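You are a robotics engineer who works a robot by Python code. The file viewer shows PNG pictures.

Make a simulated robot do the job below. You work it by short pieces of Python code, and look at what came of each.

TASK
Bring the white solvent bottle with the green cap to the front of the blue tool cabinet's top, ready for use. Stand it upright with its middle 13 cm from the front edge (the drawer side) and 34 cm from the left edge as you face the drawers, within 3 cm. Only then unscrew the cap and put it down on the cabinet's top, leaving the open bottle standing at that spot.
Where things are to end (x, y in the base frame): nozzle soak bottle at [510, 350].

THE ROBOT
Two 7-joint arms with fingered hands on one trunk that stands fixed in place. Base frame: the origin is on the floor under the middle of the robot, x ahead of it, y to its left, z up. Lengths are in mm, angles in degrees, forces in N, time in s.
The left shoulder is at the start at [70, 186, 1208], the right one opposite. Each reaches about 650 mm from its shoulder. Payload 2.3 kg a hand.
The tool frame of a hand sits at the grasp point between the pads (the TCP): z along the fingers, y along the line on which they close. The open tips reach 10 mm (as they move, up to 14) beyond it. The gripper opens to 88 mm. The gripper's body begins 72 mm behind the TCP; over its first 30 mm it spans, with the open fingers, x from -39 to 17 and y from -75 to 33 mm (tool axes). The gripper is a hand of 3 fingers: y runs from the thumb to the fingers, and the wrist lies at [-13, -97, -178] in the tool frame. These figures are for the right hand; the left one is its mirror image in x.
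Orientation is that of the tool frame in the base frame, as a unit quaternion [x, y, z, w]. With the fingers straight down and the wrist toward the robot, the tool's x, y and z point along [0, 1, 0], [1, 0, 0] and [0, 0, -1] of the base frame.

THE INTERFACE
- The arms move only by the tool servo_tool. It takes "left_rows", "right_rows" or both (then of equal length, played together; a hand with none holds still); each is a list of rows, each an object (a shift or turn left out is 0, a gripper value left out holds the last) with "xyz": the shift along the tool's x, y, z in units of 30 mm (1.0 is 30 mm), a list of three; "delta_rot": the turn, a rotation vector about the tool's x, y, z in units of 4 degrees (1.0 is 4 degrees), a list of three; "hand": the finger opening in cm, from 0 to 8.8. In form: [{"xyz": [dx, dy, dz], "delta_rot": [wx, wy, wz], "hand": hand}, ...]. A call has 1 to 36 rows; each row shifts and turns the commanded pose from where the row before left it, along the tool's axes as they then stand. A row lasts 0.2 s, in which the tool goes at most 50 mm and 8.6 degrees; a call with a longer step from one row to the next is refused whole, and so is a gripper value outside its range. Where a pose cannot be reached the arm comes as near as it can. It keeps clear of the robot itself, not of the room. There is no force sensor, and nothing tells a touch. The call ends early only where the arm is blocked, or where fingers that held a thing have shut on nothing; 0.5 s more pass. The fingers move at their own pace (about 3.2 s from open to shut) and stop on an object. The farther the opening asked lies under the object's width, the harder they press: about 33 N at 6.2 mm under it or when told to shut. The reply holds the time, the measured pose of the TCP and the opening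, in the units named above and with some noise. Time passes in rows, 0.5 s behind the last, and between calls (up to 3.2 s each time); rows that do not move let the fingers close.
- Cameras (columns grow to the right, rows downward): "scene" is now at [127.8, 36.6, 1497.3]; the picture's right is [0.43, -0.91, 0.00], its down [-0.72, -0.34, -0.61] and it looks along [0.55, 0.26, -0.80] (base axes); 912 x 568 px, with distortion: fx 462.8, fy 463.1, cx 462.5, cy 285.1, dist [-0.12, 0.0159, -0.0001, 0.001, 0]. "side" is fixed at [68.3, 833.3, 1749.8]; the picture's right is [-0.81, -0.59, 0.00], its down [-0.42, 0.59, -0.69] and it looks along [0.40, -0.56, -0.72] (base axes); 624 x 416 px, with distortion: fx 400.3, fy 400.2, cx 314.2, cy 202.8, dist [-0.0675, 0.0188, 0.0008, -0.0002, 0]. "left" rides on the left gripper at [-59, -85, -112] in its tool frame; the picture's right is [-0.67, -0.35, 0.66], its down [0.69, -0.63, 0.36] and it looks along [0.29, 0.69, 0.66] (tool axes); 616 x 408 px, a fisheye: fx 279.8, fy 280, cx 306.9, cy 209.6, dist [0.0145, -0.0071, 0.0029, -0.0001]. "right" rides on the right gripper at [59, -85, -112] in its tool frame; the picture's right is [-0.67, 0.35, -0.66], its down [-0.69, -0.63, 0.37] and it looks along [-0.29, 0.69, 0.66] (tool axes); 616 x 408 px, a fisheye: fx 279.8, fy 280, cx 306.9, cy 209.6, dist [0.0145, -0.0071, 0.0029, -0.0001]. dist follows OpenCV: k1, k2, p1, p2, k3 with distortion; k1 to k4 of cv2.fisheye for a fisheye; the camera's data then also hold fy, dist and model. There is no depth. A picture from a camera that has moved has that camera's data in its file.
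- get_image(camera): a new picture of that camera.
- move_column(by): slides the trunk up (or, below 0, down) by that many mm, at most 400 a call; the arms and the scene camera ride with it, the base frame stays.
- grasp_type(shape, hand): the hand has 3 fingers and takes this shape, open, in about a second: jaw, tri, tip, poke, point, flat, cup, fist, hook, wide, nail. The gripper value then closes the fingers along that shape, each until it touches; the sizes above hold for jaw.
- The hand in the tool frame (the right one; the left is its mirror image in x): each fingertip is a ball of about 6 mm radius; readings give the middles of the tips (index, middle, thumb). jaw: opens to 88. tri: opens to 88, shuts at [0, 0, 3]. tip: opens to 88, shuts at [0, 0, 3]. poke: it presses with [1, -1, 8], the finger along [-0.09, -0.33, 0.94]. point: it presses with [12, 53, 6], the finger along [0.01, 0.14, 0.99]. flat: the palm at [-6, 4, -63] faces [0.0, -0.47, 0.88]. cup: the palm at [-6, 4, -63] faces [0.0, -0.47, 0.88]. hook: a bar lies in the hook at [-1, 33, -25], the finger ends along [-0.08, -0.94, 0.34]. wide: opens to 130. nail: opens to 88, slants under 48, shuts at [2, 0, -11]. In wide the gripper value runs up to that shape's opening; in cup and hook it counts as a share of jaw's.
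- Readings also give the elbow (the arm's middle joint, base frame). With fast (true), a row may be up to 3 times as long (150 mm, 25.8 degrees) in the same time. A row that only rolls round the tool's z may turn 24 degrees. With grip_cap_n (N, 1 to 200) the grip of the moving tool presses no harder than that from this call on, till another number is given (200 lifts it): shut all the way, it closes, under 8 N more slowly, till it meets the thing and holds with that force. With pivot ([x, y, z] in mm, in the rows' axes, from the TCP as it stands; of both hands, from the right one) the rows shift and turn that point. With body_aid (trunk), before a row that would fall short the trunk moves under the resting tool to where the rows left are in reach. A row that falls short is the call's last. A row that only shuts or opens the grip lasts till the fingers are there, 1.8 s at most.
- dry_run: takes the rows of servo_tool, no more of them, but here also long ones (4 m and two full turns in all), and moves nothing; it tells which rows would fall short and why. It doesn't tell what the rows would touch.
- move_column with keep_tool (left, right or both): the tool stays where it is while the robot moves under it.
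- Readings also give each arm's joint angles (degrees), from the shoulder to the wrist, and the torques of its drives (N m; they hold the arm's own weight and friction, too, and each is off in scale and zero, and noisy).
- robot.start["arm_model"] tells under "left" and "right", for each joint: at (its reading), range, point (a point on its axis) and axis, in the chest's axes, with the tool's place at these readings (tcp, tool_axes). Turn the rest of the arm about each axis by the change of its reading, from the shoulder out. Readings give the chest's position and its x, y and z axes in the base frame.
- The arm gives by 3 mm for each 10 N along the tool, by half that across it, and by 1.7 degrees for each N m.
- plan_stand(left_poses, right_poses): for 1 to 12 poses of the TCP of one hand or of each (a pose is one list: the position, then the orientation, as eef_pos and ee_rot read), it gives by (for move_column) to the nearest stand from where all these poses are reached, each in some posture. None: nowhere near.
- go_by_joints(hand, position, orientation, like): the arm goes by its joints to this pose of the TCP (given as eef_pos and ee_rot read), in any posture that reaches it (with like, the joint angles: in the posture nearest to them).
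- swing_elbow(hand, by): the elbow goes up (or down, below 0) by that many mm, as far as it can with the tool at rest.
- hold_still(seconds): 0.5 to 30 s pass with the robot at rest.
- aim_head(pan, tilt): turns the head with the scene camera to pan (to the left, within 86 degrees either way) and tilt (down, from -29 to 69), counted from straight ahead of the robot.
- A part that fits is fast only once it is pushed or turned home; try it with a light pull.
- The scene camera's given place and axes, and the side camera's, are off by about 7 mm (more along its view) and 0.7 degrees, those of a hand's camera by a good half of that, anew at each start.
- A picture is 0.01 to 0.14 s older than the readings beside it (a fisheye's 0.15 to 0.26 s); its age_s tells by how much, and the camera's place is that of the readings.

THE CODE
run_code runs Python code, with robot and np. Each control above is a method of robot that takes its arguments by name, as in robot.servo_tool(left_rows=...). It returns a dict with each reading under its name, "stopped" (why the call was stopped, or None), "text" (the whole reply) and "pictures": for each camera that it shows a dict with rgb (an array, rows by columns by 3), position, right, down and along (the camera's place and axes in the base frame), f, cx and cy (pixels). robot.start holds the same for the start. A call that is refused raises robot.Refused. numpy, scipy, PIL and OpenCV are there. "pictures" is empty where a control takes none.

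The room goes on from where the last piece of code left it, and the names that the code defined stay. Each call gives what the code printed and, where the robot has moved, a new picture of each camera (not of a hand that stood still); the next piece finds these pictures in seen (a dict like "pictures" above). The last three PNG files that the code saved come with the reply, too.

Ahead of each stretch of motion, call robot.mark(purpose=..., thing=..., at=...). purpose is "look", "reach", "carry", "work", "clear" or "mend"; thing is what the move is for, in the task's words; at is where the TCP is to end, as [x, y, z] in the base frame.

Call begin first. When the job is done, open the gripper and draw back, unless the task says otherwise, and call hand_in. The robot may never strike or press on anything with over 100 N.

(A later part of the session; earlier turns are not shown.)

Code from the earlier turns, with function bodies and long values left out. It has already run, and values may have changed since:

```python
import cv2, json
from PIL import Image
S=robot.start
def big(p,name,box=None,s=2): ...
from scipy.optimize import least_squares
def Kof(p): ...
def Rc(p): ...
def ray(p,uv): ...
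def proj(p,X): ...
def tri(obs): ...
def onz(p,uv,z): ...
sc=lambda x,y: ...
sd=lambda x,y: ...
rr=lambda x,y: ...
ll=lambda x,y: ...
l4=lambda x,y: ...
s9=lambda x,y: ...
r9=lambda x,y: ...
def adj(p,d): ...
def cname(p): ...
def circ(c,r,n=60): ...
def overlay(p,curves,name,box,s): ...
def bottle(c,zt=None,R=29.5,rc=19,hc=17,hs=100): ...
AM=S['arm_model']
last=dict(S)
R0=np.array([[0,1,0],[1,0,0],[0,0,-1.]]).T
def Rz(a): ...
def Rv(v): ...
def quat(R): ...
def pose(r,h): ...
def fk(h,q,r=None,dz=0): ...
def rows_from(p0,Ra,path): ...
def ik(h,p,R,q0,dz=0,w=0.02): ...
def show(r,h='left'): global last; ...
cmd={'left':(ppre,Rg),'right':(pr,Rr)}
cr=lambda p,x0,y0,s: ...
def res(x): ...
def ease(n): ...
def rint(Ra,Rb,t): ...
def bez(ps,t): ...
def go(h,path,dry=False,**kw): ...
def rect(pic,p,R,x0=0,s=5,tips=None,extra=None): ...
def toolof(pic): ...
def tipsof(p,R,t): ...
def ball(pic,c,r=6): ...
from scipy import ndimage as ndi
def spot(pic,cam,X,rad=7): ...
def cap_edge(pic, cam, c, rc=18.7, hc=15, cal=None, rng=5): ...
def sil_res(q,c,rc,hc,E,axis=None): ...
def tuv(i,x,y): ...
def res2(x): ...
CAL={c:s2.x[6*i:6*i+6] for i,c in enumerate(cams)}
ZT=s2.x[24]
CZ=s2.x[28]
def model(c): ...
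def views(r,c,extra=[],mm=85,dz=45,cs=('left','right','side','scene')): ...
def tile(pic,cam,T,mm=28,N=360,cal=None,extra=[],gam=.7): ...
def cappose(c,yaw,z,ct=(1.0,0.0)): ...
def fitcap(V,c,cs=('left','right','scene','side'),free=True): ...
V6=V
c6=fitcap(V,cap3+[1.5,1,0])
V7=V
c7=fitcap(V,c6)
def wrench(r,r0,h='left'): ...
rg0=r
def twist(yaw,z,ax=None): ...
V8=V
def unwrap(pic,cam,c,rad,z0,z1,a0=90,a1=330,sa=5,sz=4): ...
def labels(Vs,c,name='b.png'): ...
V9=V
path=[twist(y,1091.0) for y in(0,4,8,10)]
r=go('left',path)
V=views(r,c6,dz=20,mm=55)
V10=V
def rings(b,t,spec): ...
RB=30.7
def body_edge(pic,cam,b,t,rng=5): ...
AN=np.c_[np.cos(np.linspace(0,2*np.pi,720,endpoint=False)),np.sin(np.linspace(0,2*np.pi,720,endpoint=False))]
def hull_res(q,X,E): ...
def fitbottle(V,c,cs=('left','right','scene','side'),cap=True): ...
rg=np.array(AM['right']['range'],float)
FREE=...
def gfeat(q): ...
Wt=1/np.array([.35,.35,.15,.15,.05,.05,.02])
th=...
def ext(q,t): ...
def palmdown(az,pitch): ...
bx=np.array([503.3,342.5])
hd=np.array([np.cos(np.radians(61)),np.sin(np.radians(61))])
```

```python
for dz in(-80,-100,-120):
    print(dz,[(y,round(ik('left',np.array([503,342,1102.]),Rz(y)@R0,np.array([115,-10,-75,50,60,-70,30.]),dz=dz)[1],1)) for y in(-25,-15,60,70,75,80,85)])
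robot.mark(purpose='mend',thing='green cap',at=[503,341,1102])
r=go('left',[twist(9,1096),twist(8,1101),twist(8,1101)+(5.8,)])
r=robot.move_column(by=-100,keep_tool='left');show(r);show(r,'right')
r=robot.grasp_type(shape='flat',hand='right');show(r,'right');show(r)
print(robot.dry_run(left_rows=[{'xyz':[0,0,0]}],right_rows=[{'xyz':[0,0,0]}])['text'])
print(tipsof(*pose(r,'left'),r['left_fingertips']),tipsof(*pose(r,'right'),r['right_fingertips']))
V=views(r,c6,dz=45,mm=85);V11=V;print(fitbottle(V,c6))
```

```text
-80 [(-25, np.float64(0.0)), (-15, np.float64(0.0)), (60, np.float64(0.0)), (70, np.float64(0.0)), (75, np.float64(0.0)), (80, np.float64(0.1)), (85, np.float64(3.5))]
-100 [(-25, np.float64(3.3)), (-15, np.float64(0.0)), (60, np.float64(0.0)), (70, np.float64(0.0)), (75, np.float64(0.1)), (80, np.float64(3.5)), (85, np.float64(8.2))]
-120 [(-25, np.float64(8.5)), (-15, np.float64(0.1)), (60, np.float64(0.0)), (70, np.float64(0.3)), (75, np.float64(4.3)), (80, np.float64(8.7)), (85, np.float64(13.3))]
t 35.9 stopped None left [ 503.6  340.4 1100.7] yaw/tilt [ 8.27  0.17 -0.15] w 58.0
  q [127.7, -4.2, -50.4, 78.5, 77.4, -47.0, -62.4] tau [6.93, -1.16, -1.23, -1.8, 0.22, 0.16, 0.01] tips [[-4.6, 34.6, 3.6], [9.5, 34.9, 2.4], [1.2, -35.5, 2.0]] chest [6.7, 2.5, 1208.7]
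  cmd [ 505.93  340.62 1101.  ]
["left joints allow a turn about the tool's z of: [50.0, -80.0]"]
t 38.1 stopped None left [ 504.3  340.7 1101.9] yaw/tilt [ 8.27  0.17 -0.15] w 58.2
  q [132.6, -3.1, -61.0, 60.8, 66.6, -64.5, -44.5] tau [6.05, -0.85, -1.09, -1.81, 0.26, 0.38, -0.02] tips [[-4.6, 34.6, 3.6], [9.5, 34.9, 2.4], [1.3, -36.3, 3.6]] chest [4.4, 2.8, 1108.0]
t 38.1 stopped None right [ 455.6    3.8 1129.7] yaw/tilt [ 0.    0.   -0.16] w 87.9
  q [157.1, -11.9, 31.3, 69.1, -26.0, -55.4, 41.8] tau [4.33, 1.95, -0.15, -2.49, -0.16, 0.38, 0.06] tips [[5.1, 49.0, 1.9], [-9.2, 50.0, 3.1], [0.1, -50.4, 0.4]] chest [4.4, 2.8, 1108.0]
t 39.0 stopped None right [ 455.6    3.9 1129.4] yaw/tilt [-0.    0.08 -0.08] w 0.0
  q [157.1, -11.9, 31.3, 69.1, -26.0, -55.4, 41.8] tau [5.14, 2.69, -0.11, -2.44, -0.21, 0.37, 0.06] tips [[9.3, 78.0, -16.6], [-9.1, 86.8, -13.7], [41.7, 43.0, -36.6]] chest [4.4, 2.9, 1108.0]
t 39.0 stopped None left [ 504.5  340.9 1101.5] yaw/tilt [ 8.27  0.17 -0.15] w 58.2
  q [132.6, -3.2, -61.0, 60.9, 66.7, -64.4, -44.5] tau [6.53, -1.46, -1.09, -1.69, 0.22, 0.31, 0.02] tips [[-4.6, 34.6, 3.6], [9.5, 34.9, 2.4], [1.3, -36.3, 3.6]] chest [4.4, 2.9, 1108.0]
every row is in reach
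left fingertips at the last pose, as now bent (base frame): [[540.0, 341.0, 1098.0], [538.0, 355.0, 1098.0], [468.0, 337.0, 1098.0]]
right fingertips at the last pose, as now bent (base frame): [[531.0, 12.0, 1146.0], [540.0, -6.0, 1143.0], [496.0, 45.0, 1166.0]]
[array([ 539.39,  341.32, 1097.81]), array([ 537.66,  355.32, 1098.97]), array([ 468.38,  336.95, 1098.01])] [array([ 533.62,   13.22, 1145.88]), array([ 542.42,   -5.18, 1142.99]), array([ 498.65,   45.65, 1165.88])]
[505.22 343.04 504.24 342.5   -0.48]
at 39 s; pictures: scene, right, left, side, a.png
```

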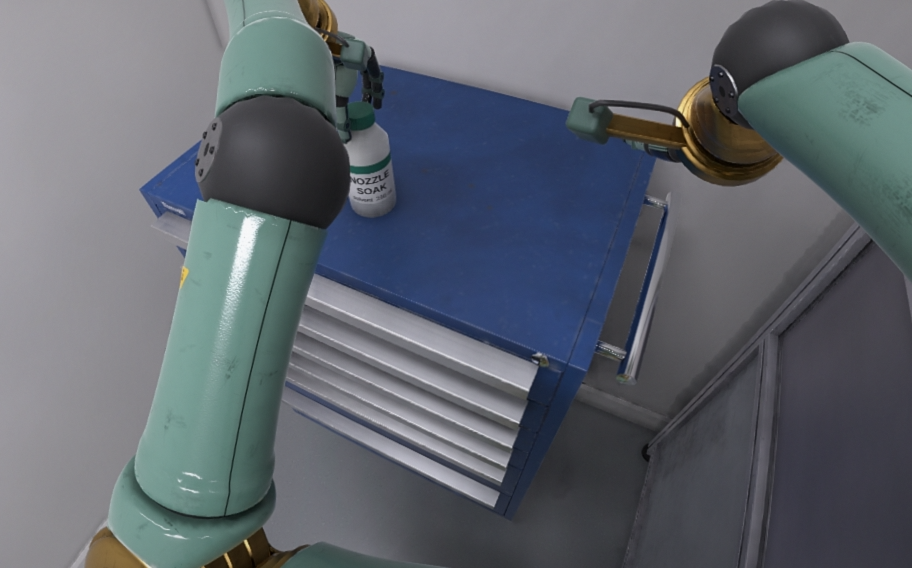

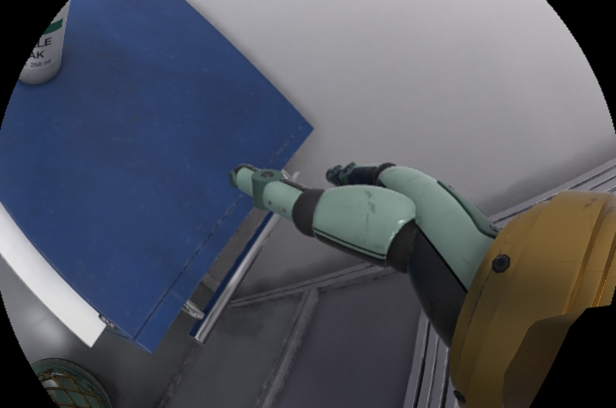

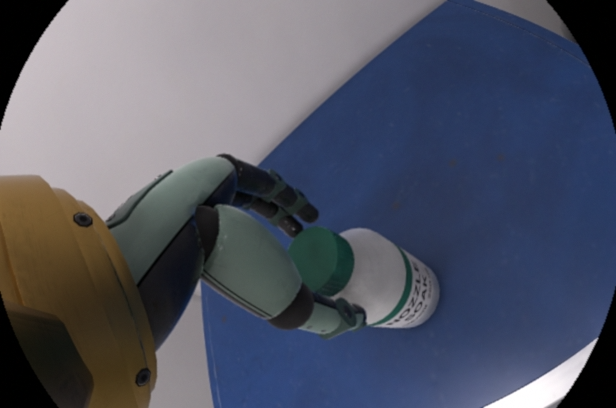

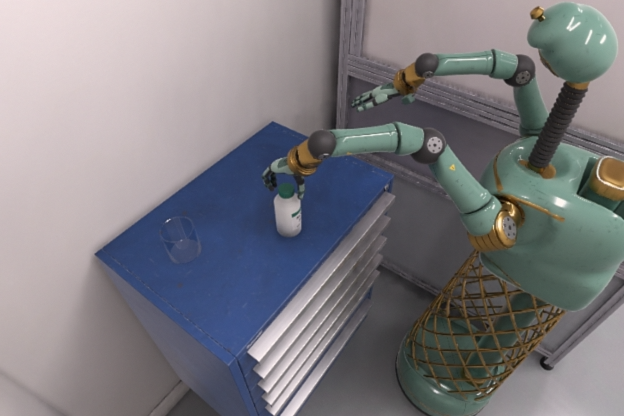

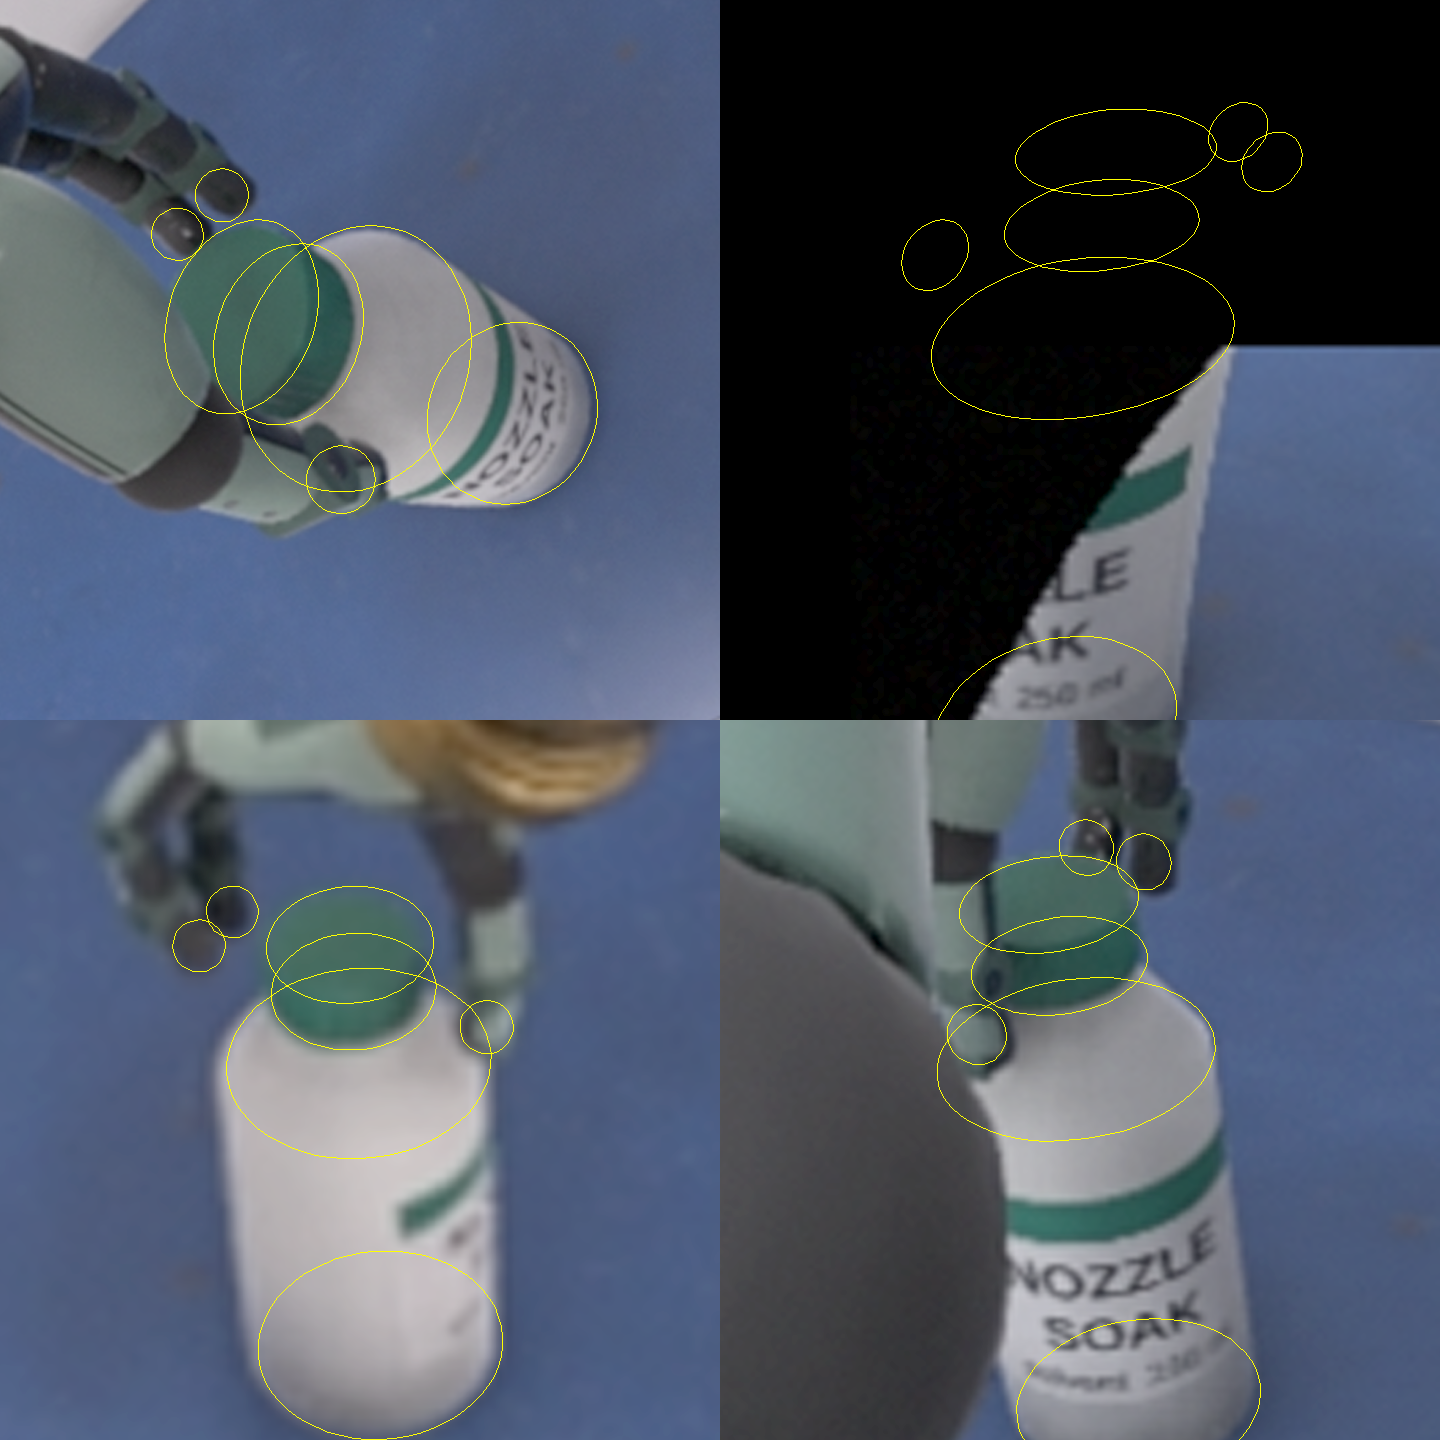

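```python
bx=np.array([504.3,342.6]);MT=np.array([-9.1,86.8,-13.7])
def shake(psi,pitch=0,az=58):
    z=np.array([np.cos(np.radians(psi)),np.sin(np.radians(psi)),0]);x=np.array([0,0,1.]);R=np.c_[x,np.cross(z,x),z]
    return Rv(pitch*np.array([-np.sin(np.radians(az)),np.cos(np.radians(az)),0]))@R
nd=np.array([np.cos(np.radians(56)),np.sin(np.radians(56)),0]);RR=shake(95,4)
def brace(d,z=ZT+93): return np.r_[bx,z]-nd*d-RR@MT
cmd['right']=(np.array([453.2,3.0,1129.5]),pose(r,'right')[1])
cmd['left']=(np.array([504.7,340.8,1101.2]),cmd['left'][1])
def go2(pl_,pr_,dry=False,**kw):
    a=dict(left_rows=rows_from(*cmd['left'],pl_),right_rows=rows_from(*cmd['right'],pr_))
    if dry: print(robot.dry_run(**a)['text']);return
    r=robot.servo_tool(**a,**kw)
    for h,pp in(('left',pl_),('right',pr_)): cmd[h]=(np.array(pp[-1][0],float),pp[-1][1]);show(r,h);print('  cmd',cmd[h][0],'elbow',r[h+'_elbow'])
    print([l for l in r['text'].split('\n') if not l.startswith(('left_','right_','time_s','trunk','chest','head'))]);return r
p0,Ra=cmd['right'];ppre=brace(56);print(ppre,brace(30))
axis_cmd=np.r_[bx+[0.8,0],0];ct=np.array([1.0,0,0])
pR=[(bez([p0,p0+[-15,70,0],ppre-nd*50+[0,0,10],ppre],t),rint(Ra,RR,t)) for t in ease(20)]
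pL=[twist(8+30*t,1101.2+1.3*t) for t in ease(20)]
go2(pL,pR,dry=True)
for d in(34,31,28):
    go2(pL+[twist(38,1102),twist(38,1099),twist(55,1099),twist(70,1099),twist(75,1099),twist(78,1099)],pR+[(brace(45),RR)]+[(brace(d),RR)]*5,dry=True)
print(ik('right',brace(31),RR,np.array([82,-21,90,46,-29,-20,22.])))
```

```text
[ 385.71  302.88 1071.06] [ 400.25  324.44 1071.06]
right hand would fall short: row 17, 18, 19 (row 17: joint 5 at its end (1 is at the shoulder); short by 4.0 mm and 2.0 degrees; another posture of the arm reaches the last pose; with body_aid the robot looks for a place from which the rows are in reach)
left fingertips at the last pose, as now bent (base frame): [[535.0, 360.0, 1099.0], [527.0, 371.0, 1099.0], [476.0, 321.0, 1099.0]]
right fingertips at the last pose, as now bent (base frame): [[465.0, 293.0, 1078.0], [473.0, 296.0, 1059.0], [433.0, 272.0, 1113.0]]
right hand would fall short: row 17, 18, 19, 20, 21, 22, 23, 24, 25, 26 (row 17: joint 5 at its end (1 is at the shoulder); short by 4.0 mm and 2.0 degrees; no clear posture reaches the last pose from here; with body_aid the robot looks for a place from which the rows are in reach)
left fingertips at the last pose, as now bent (base frame): [[517.0, 376.0, 1096.0], [504.0, 379.0, 1096.0], [497.0, 308.0, 1096.0]]
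right fingertips at the last pose, as now bent (base frame): [[477.0, 311.0, 1078.0], [485.0, 314.0, 1060.0], [445.0, 290.0, 1114.0]]
right hand would fall short: row 17, 18, 19, 20, 21, 22, 23, 24, 25, 26 (row 17: joint 5 at its end (1 is at the shoulder); short by 4.0 mm and 2.0 degrees; no clear posture reaches the last pose from here; with body_aid the robot looks for a place from which the rows are in reach)
left fingertips at the last pose, as now bent (base frame): [[517.0, 376.0, 1096.0], [504.0, 379.0, 1096.0], [497.0, 308.0, 1096.0]]
right fingertips at the last pose, as now bent (base frame): [[479.0, 314.0, 1078.0], [487.0, 316.0, 1060.0], [447.0, 293.0, 1114.0]]
right hand would fall short: row 17, 18, 19, 20, 21, 22, 23, 24, 25, 26 (row 17: joint 5 at its end (1 is at the shoulder); short by 4.0 mm and 2.0 degrees; no clear posture reaches the last pose from here; with body_aid the robot looks for a place from which the rows are in reach)
left fingertips at the last pose, as now bent (base frame): [[517.0, 376.0, 1096.0], [504.0, 379.0, 1096.0], [497.0, 308.0, 1096.0]]
right fingertips at the last pose, as now bent (base frame): [[481.0, 316.0, 1078.0], [489.0, 319.0, 1060.0], [449.0, 295.0, 1114.0]]
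(array([ 82.18, -22.  ,  89.91,  61.31,  -0.31,  24.96,  -6.38]), np.float64(8.431726219232281))
at 39 s; pictures: scene, side
```

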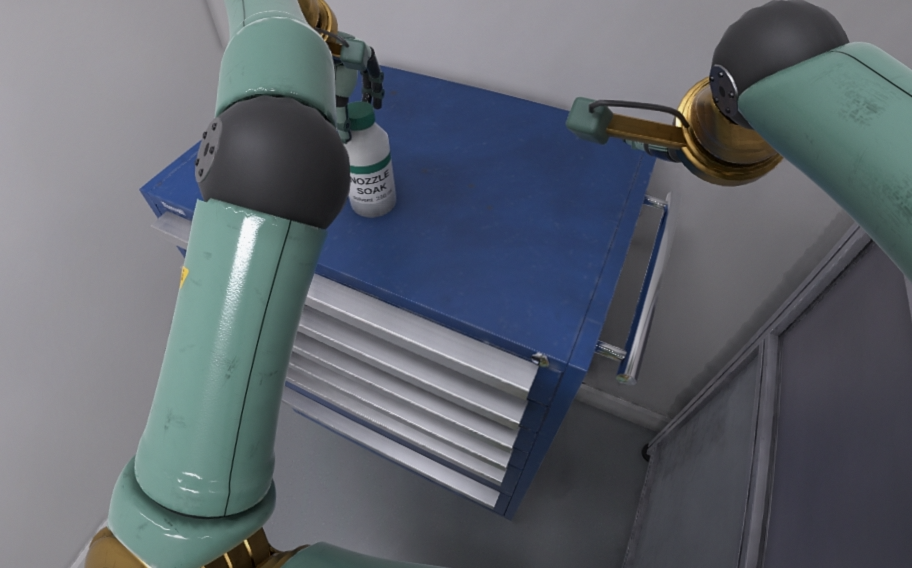

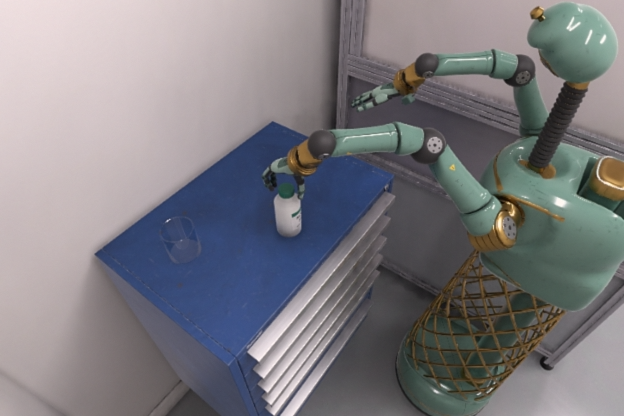

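```python
nd=np.array([np.cos(np.radians(60)),np.sin(np.radians(60)),0])
for psi in(100,102,104,106):
    RR=shake(psi,5)
    print(psi,[(d,round(float(ik('right',brace(d),RR,np.array([82,-21,90,50,0,10,-5.]))[1]),1)) for d in(36,32,28,25)],ik('right',brace(36),RR,np.array([82,-21,90,50,0,10,-5.]))[0],[robot.plan_stand(right_poses=[[float(v) for v in brace(d)]+quat(RR)])['text'] for d in(34,31,28)])
RR=shake(102,5);ppre=brace(62,ZT+98);qg,e=ik('right',ppre,RR,np.array([82,-21,90,60,0,20,-5.]));print(qg,e)
qs=np.array(last['right_joint angles']);JL=fk('left',last['left_joint angles'])[2];print('left elbow, wrist',JL[3],JL[5])
for t in np.linspace(0,1,11):
    a,B,J,_=fk('right',qs+(qg-qs)*t);tip=a+B@MT;print(round(t,1),'tip',tip,round(np.linalg.norm(tip[:2]-bx)),'cam',a+B@[59,-85,-112],'wrist',J[5])
```

```text
100 [(36, 0.0), (32, 0.0), (28, 1.7), (25, 4.7)] [ 85.32 -19.95  87.43  60.24   3.5   17.42  -5.25] ['by: 0.0', 'by: 0.0', 'by: 0.0']
102 [(36, 0.0), (32, 0.0), (28, 0.0), (25, 2.0)] [ 85.83 -18.96  86.88  59.82   3.76  13.97  -4.71] ['by: 0.0', 'by: 0.0', 'by: 0.0']
104 [(36, 0.0), (32, 0.0), (28, 0.0), (25, 0.1)] [ 86.3  -18.13  86.34  59.09   3.83  10.37  -4.04] ['by: 0.0', 'by: 0.0', 'by: 0.0']
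106 [(36, 0.0), (32, 0.0), (28, 0.0), (25, 0.0)] [ 86.7  -17.47  85.84  58.03   3.7    6.61  -3.28] ['by: 0.0', 'by: 0.0', 'by: 0.0']
[ 86.41 -11.31  87.62  74.23   4.18  20.74  -5.21] 0.004960954930416685
left elbow, wrist [ 246.57  193.98 1254.52] [ 399.96  338.61 1281.26]
0.0 tip [ 536.07   -6.48 1145.4 ] 351 cam [ 364.22   61.53 1243.68] wrist [ 352.29  -10.3  1309.36]
0.1 tip [ 528.3    62.61 1100.48] 281 cam [ 355.85   85.73 1216.87] wrist [ 362.88    6.44 1274.14]
0.2 tip [ 509.4   126.6  1068.08] 216 cam [ 344.8   106.15 1195.78] wrist [ 368.04   22.09 1240.63]
0.3 tip [ 485.12  182.95 1049.49] 161 cam [ 333.02  123.   1180.22] wrist [ 368.62   36.5  1209.67]
0.4 tip [ 461.14  229.74 1043.79] 121 cam [ 322.18  136.56 1169.59] wrist [ 365.62   49.5  1181.86]
0.5 tip [ 442.23  265.78 1048.13] 99 cam [ 313.62  147.12 1163.02] wrist [ 360.1    60.94 1157.54]
0.6 tip [ 431.65  290.57 1058.29] 89 cam [ 308.37  154.96 1159.43] wrist [ 353.1    70.69 1136.76]
0.7 tip [ 430.8   304.3  1069.35] 83 cam [ 307.12  160.31 1157.59] wrist [ 345.62   78.64 1119.33]
0.8 tip [ 439.16  307.72 1076.49] 74 cam [ 310.23  163.31 1156.12] wrist [ 338.53   84.68 1104.81]
0.9 tip [ 454.48  302.08 1075.65] 64 cam [ 317.73  164.07 1153.57] wrist [ 332.53   88.73 1092.58]
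1.0 tip [ 473.3   288.91 1064.1 ] 62 cam [ 329.22  162.68 1148.5 ] wrist [ 328.09   90.73 1081.89]
at 39 s; pictures: scene, side
```

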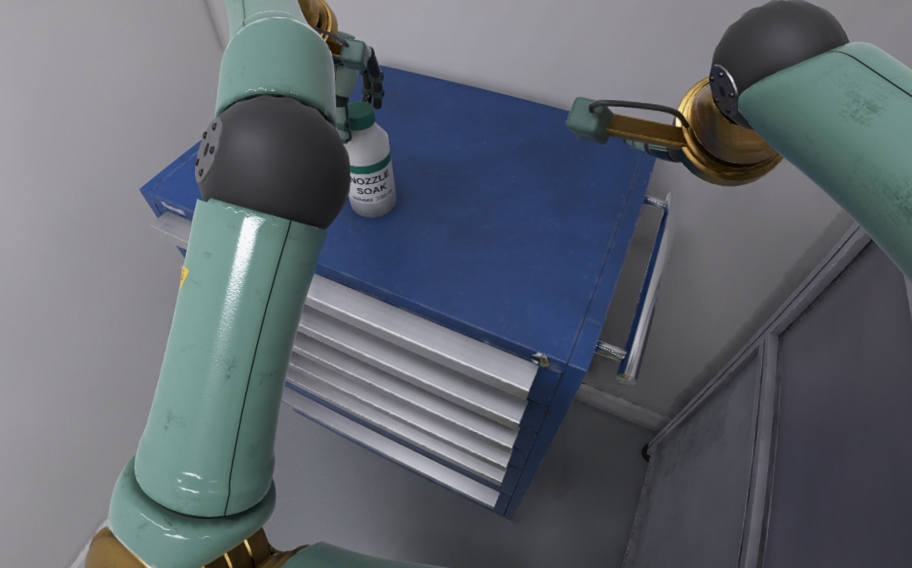

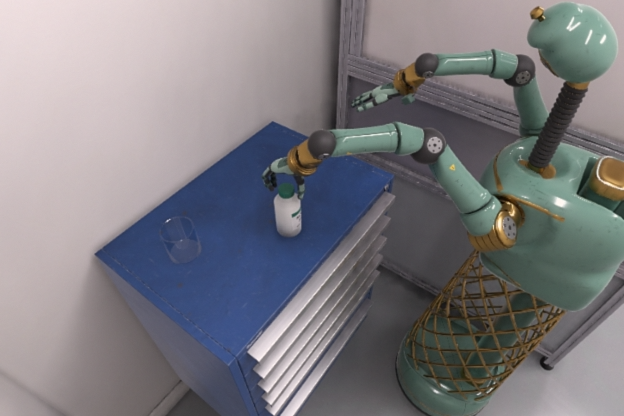

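```python
ppre=brace(80,ZT+98);qg,e=ik('right',ppre,RR,np.array([82,-21,90,60,0,20,-5.]));print(qg,e)
robot.mark(purpose='reach',thing='white solvent bottle (to brace it)',at=[float(v) for v in brace(38)])
r=robot.go_by_joints(hand='right',position=[float(v) for v in ppre],orientation=quat(RR),like=[float(v) for v in qg]);show(r,'right');show(r)
cmd['right']=(ppre,RR)
pR=[(ppre+(brace(45)-ppre)*t,RR) for t in ease(7)]
pL=[twist(8+30*t,1101.2+1.3*t) for t in ease(7)]
for d in(31,28):
    go2(pL+[twist(38,1102),twist(38,1099),twist(55,1099),twist(70,1099),twist(75,1099),twist(78,1099)],pR+[(brace(40),RR)]+[(brace(d),RR)]*5,dry=True)
```

```text
[86.02 -6.73 88.   82.51  3.69 24.47 -5.37] 0.006793842195896961
t 41.9 stopped None right [ 376.5  270.  1077.6] yaw/tilt [11.9   3.23 86.13] w 0.0
  q [87.5, -6.2, 87.1, 85.0, 2.9, 26.3, -3.2] tau [5.94, -0.01, 3.22, 0.1, -0.31, -0.05, -0.03] tips [[9.3, 78.0, -16.6], [-8.7, 90.1, -16.9], [34.4, 48.0, -39.7]] chest [5.4, 2.0, 1107.1]
t 41.9 stopped None left [ 504.5  340.9 1101.5] yaw/tilt [ 8.27  0.17 -0.15] w 58.2
  q [132.8, -3.3, -61.1, 60.8, 66.5, -64.7, -44.3] tau [6.59, -1.47, -1.16, -1.76, 0.2, 0.3, 0.02] tips [[-4.6, 34.6, 3.6], [9.5, 34.9, 2.4], [1.3, -36.3, 3.6]] chest [5.4, 2.0, 1107.1]
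every row is in reach
left fingertips at the last pose, as now bent (base frame): [[518.0, 376.0, 1096.0], [504.0, 379.0, 1096.0], [497.0, 308.0, 1096.0]]
right fingertips at the last pose, as now bent (base frame): [[482.0, 312.0, 1078.0], [492.0, 313.0, 1059.0], [458.0, 285.0, 1106.0]]
every row is in reach
left fingertips at the last pose, as now bent (base frame): [[518.0, 376.0, 1096.0], [504.0, 379.0, 1096.0], [497.0, 308.0, 1096.0]]
right fingertips at the last pose, as now bent (base frame): [[483.0, 315.0, 1078.0], [493.0, 316.0, 1059.0], [460.0, 288.0, 1106.0]]
at 42 s; pictures: scene, right, side
```

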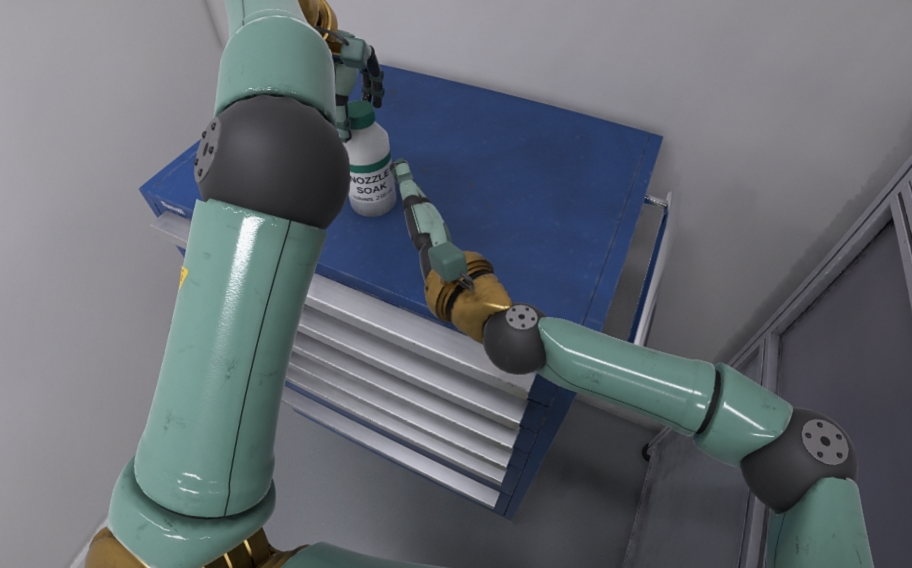

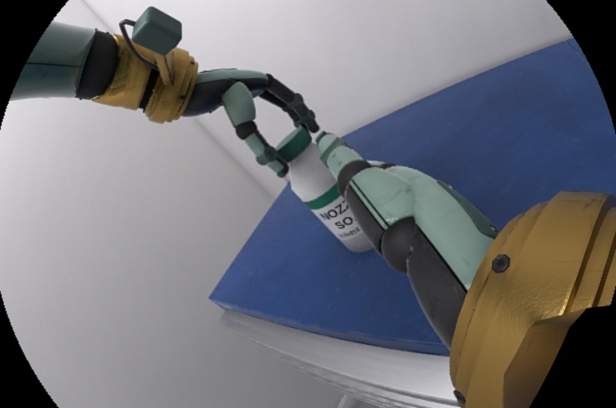

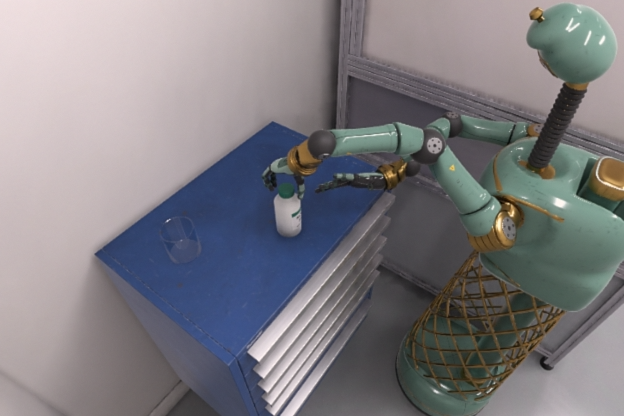

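```python
MT=np.array([-8.7,89.5,-16.3])
pR=[(ppre+(brace(44)-ppre)*t,RR) for t in ease(7)]
pL=[twist(8+30*t,1101.2+1.3*t)+(5.2,) for t in ease(7)]
r=go2(pL,pR);rfree=r
def state(r):
    p,R=pose(r,'left');pr_,Rr_=pose(r,'right');tip=pr_+Rr_@np.array(r['right_fingertips'][1]);v=bx-tip[:2]
    print('axis in left tool',R.T@(np.r_[bx,CZ]-p),'right tip',tip,'d',round(np.linalg.norm(v),1),'az',round(np.degrees(np.arctan2(v[1],v[0])),1))
    print('left wrench',ext(r['left_joint angles'],r['left_joint torques'])[0],'right force',wrench(r,rfree,'right'))
def look(r,name='b.png'):
    V={k:robot.get_image(camera=k)['pictures'][k] for k in('left','right','side','scene')}
    ims=[tile(V[k],k,[np.r_[bx,CZ-50]],mm=100,N=720,gam=.8)[0] for k in V]
    Image.fromarray(np.vstack([np.hstack(ims[:2]),np.hstack(ims[2:])])).save('a.png');return V
state(r);V12=look(r);print(fitbottle(V12,bx,cs=('left','side','right')))
```

```text
t 43.7 stopped None left [ 504.3  342.6 1104. ] yaw/tilt [37.9  0.   0. ] w 52.2
  q [127.0, -13.2, -70.8, 62.2, 59.4, -62.1, -8.7] tau [6.39, -0.41, -1.46, -1.38, 0.07, 0.38, 0.03] tips [[-4.9, 32.1, 2.7], [9.2, 31.6, 2.6], [0.6, -33.9, 2.7]] chest [5.5, 1.9, 1107.1]
  cmd [ 505.72  341.81 1102.5 ] elbow [255.0, 154.1, 1239.4]
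t 43.7 stopped None right [ 391.7  302.2 1071.8] yaw/tilt [11.9   3.23 86.13] w 0.0
  q [86.8, -15.9, 86.6, 68.1, 2.6, 19.0, -3.2] tau [5.59, -0.7, 2.76, -0.07, -0.22, -0.07, -0.05] tips [[9.3, 78.0, -16.6], [-8.7, 90.1, -16.9], [34.4, 48.0, -39.7]] chest [5.5, 1.9, 1107.1]
  cmd [ 391.87  302.64 1072.16] elbow [284.1, -101.3, 1093.8]
["left joints allow a turn about the tool's z of: [60.0, -40.0]", "right joints allow a turn about the tool's z of: [20.0, -20.0]"]
axis in left tool [ 0.    0.   -3.62] right tip [ 482.91  303.59 1059.2 ] d 44.5 az 61.3
left wrench [ 0.47  0.09 -1.26 -0.01] right force [0. 0. 0.]
[505.84 344.79 507.78 343.02   0.09]
at 44 s; pictures: scene, right, left, side, a.png
```

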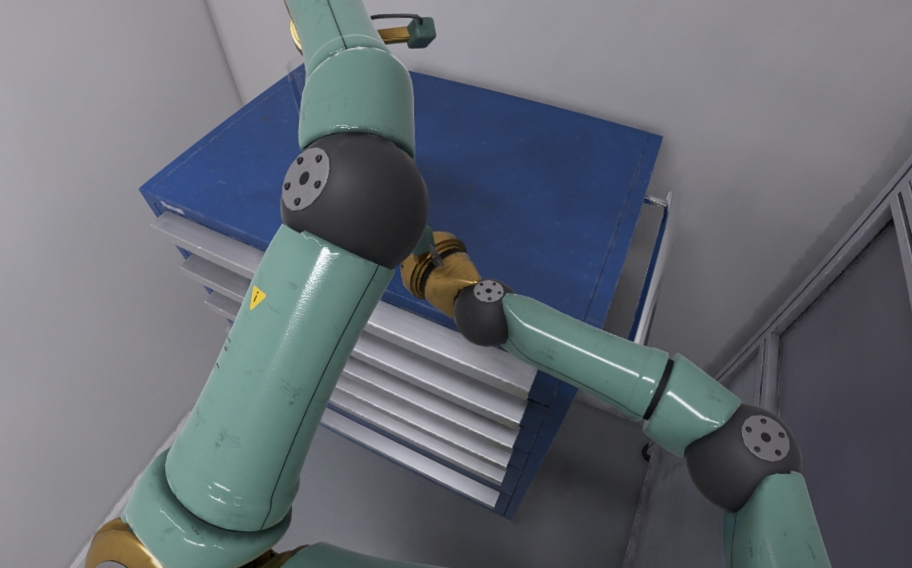

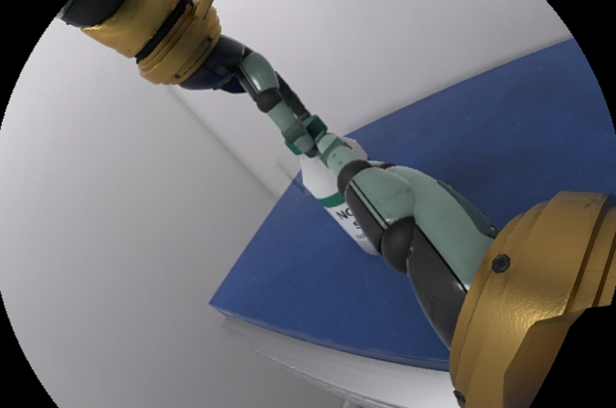

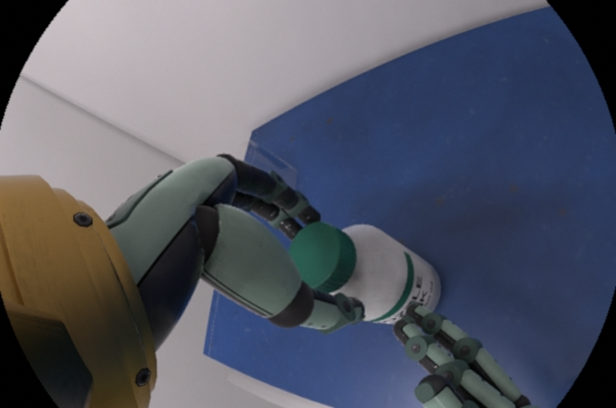

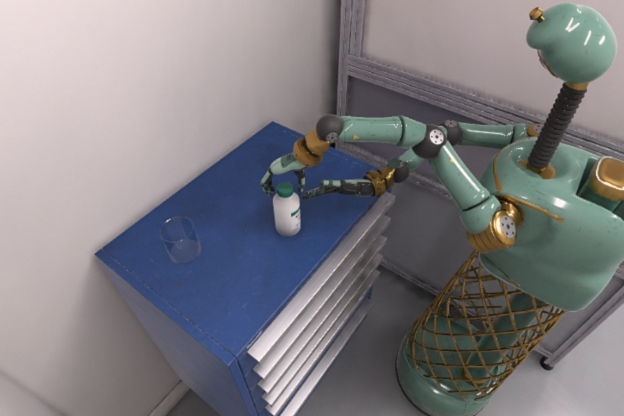

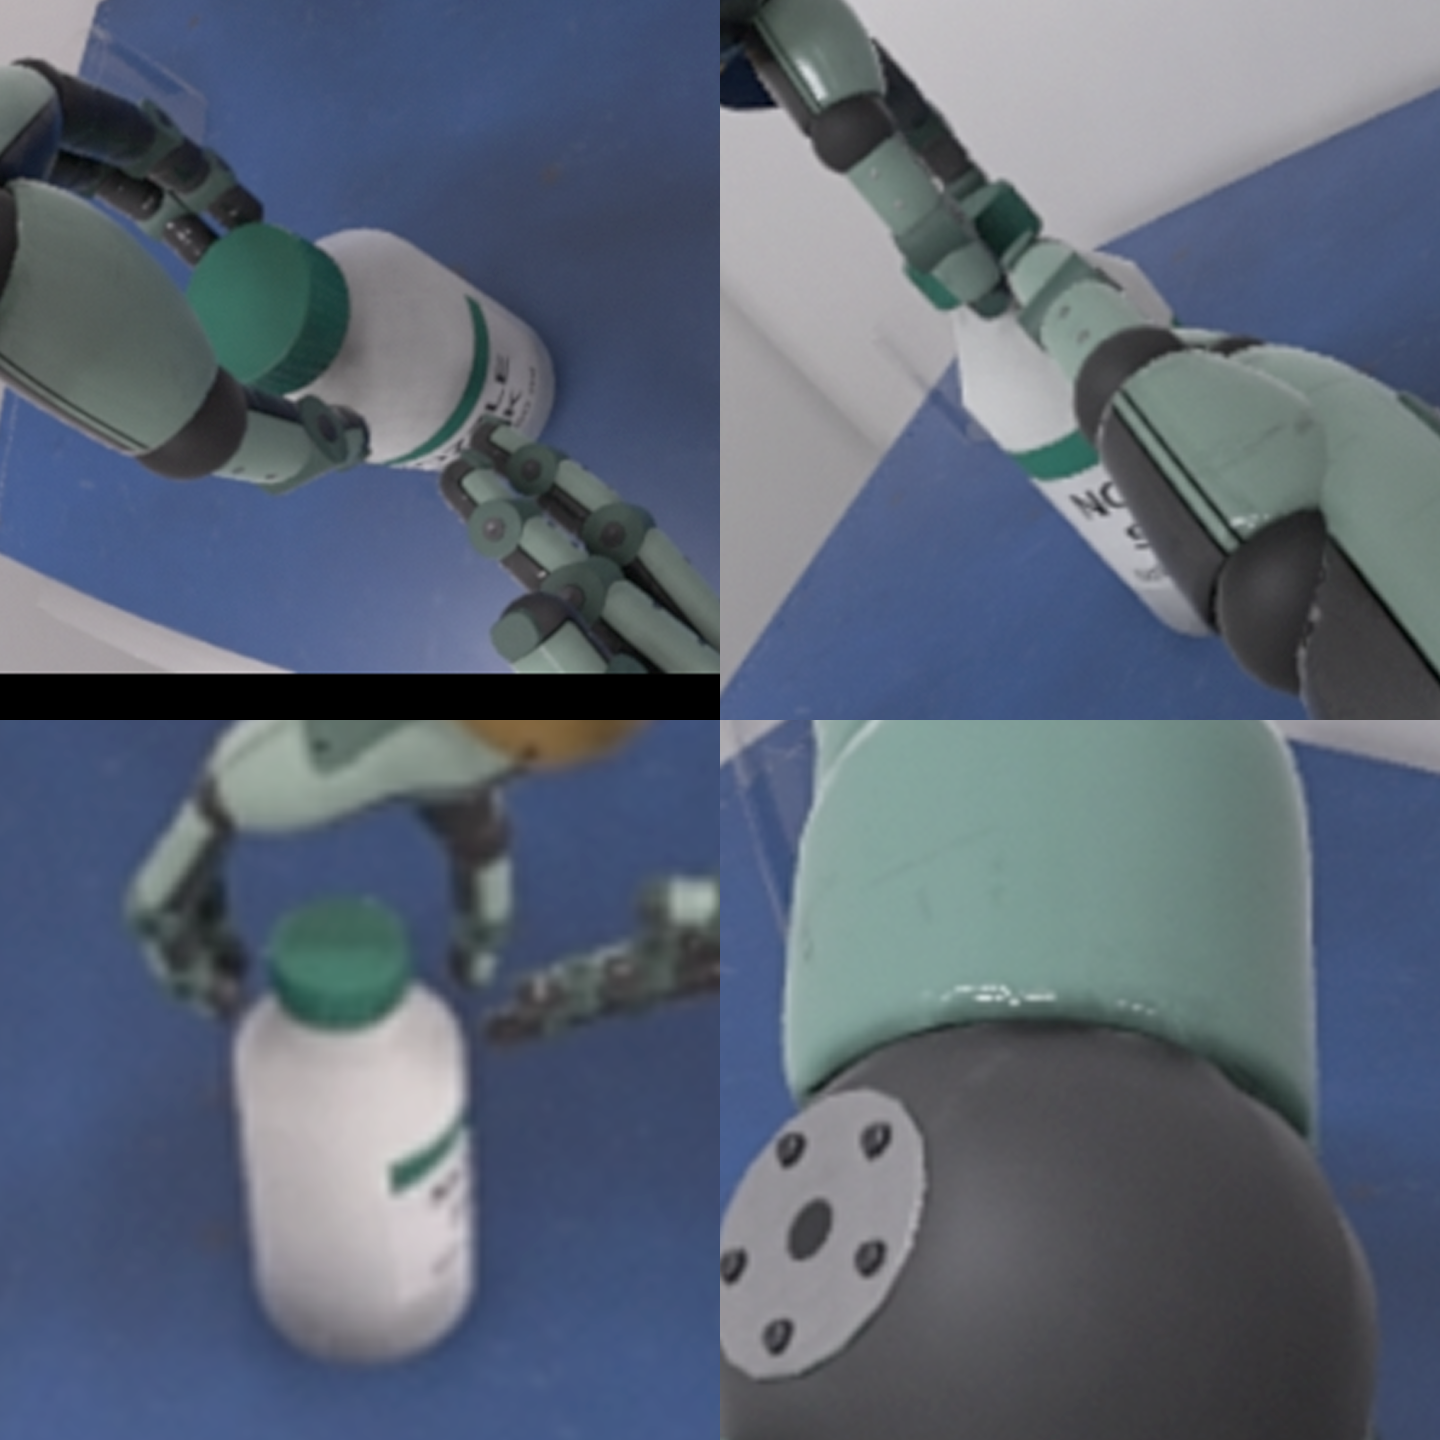

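```python
def fit1(pic,k,c):
    b0=np.r_[c[:2],ZT];t0=np.r_[c[:2],CZ];q=adj(pic,CAL[k]);E=body_edge(pic,k,b0,t0,rng=7 if k=='left' else 4)
    return least_squares(lambda x:hull_res(q,rings(np.r_[x,ZT+.8],np.r_[x,CZ],[(0,RB),(101,RB)]),E),c[:2],loss='soft_l1',f_scale=.5).x
def fitc(pic,k,c,z=None):
    z=z or CZ-.3;q=adj(pic,CAL[k]);E=cap_edge(pic,k,np.r_[c[:2],z],rng=7 if k=='left' else 4)
    return least_squares(lambda x:sil_res(q,np.r_[x,z],18.5,14.7,E),c[:2],loss='soft_l1',f_scale=.5).x
for W in(V6,V10,V11,V12): print([(fit1(W[k],k,bx),fitc(W[k],k,bx)) for k in('side','left')])
```

```text
[(array([505.6 , 339.98]), array([503.73, 341.55])), (array([504.43, 341.19]), array([503.69, 341.03]))]
[(array([504.89, 339.9 ]), array([502.69, 341.48])), (array([503.07, 342.75]), array([502.42, 341.74]))]
[(array([506.48, 341.2 ]), array([505.12, 342.92])), (array([505.11, 343.32]), array([504.01, 342.52]))]
[(array([509.76, 340.85]), array([508.71, 342.46])), (array([508.66, 343.79]), array([507.68, 343.13]))]
at 44 s; pictures: none, as the robot has not moved
```

```python
r=robot.hold_still(seconds=0.6);show(r);show(r,'right');rfree=r
bx=np.array([508.,343.2]);V13=look(r);state(r)
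for W in(V12,V13): print([(fit1(W[k],k,bx),fitc(W[k],k,bx)) for k in('side','left')])
def labels(Vs,cs,name='b.png',ks=('left','side')):
    Image.fromarray(np.vstack([unwrap(V[k],k,c,30.5,ZT+52,ZT+92,a0=90,a1=400) for k in ks for V,c in zip(Vs,cs)])).save(name)
labels([V11,V12,V13],[[505,343],[508.5,343.5],[508.5,343.5]])
```

```text
t 44.3 stopped None left [ 504.2  342.7 1103.8] yaw/tilt [37.79  0.15  0.05] w 52.2
  q [127.1, -13.1, -70.8, 62.2, 59.4, -62.2, -8.8] tau [6.84, -0.35, -1.52, -1.42, 0.07, 0.46, 0.02] tips [[-4.9, 32.1, 2.7], [9.2, 31.6, 2.6], [0.6, -33.9, 2.7]] chest [5.5, 2.0, 1107.1]
t 44.3 stopped None right [ 391.7  302.2 1071.8] yaw/tilt [11.9   3.23 86.13] w 0.0
  q [86.7, -15.8, 86.6, 68.1, 2.6, 19.1, -3.2] tau [5.94, -0.1, 2.95, 0.05, -0.23, -0.03, -0.04] tips [[9.3, 78.0, -16.6], [-8.7, 90.1, -16.9], [34.4, 48.0, -39.7]] chest [5.5, 2.0, 1107.1]
axis in left tool [-1.93  3.3  -3.83] right tip [ 482.91  303.59 1059.2 ] d 46.9 az 57.6
left wrench [ 0.54  0.26 -0.79 -0.03] right force [0. 0. 0.]
[(array([509.98, 340.75]), array([508.73, 342.45])), (array([508.91, 343.94]), array([507.86, 343.22]))]
[(array([510.01, 340.82]), array([508.79, 342.5 ])), (array([509.06, 343.88]), array([508.05, 342.83]))]
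at 44 s; pictures: scene, side, a.png, b.png
```

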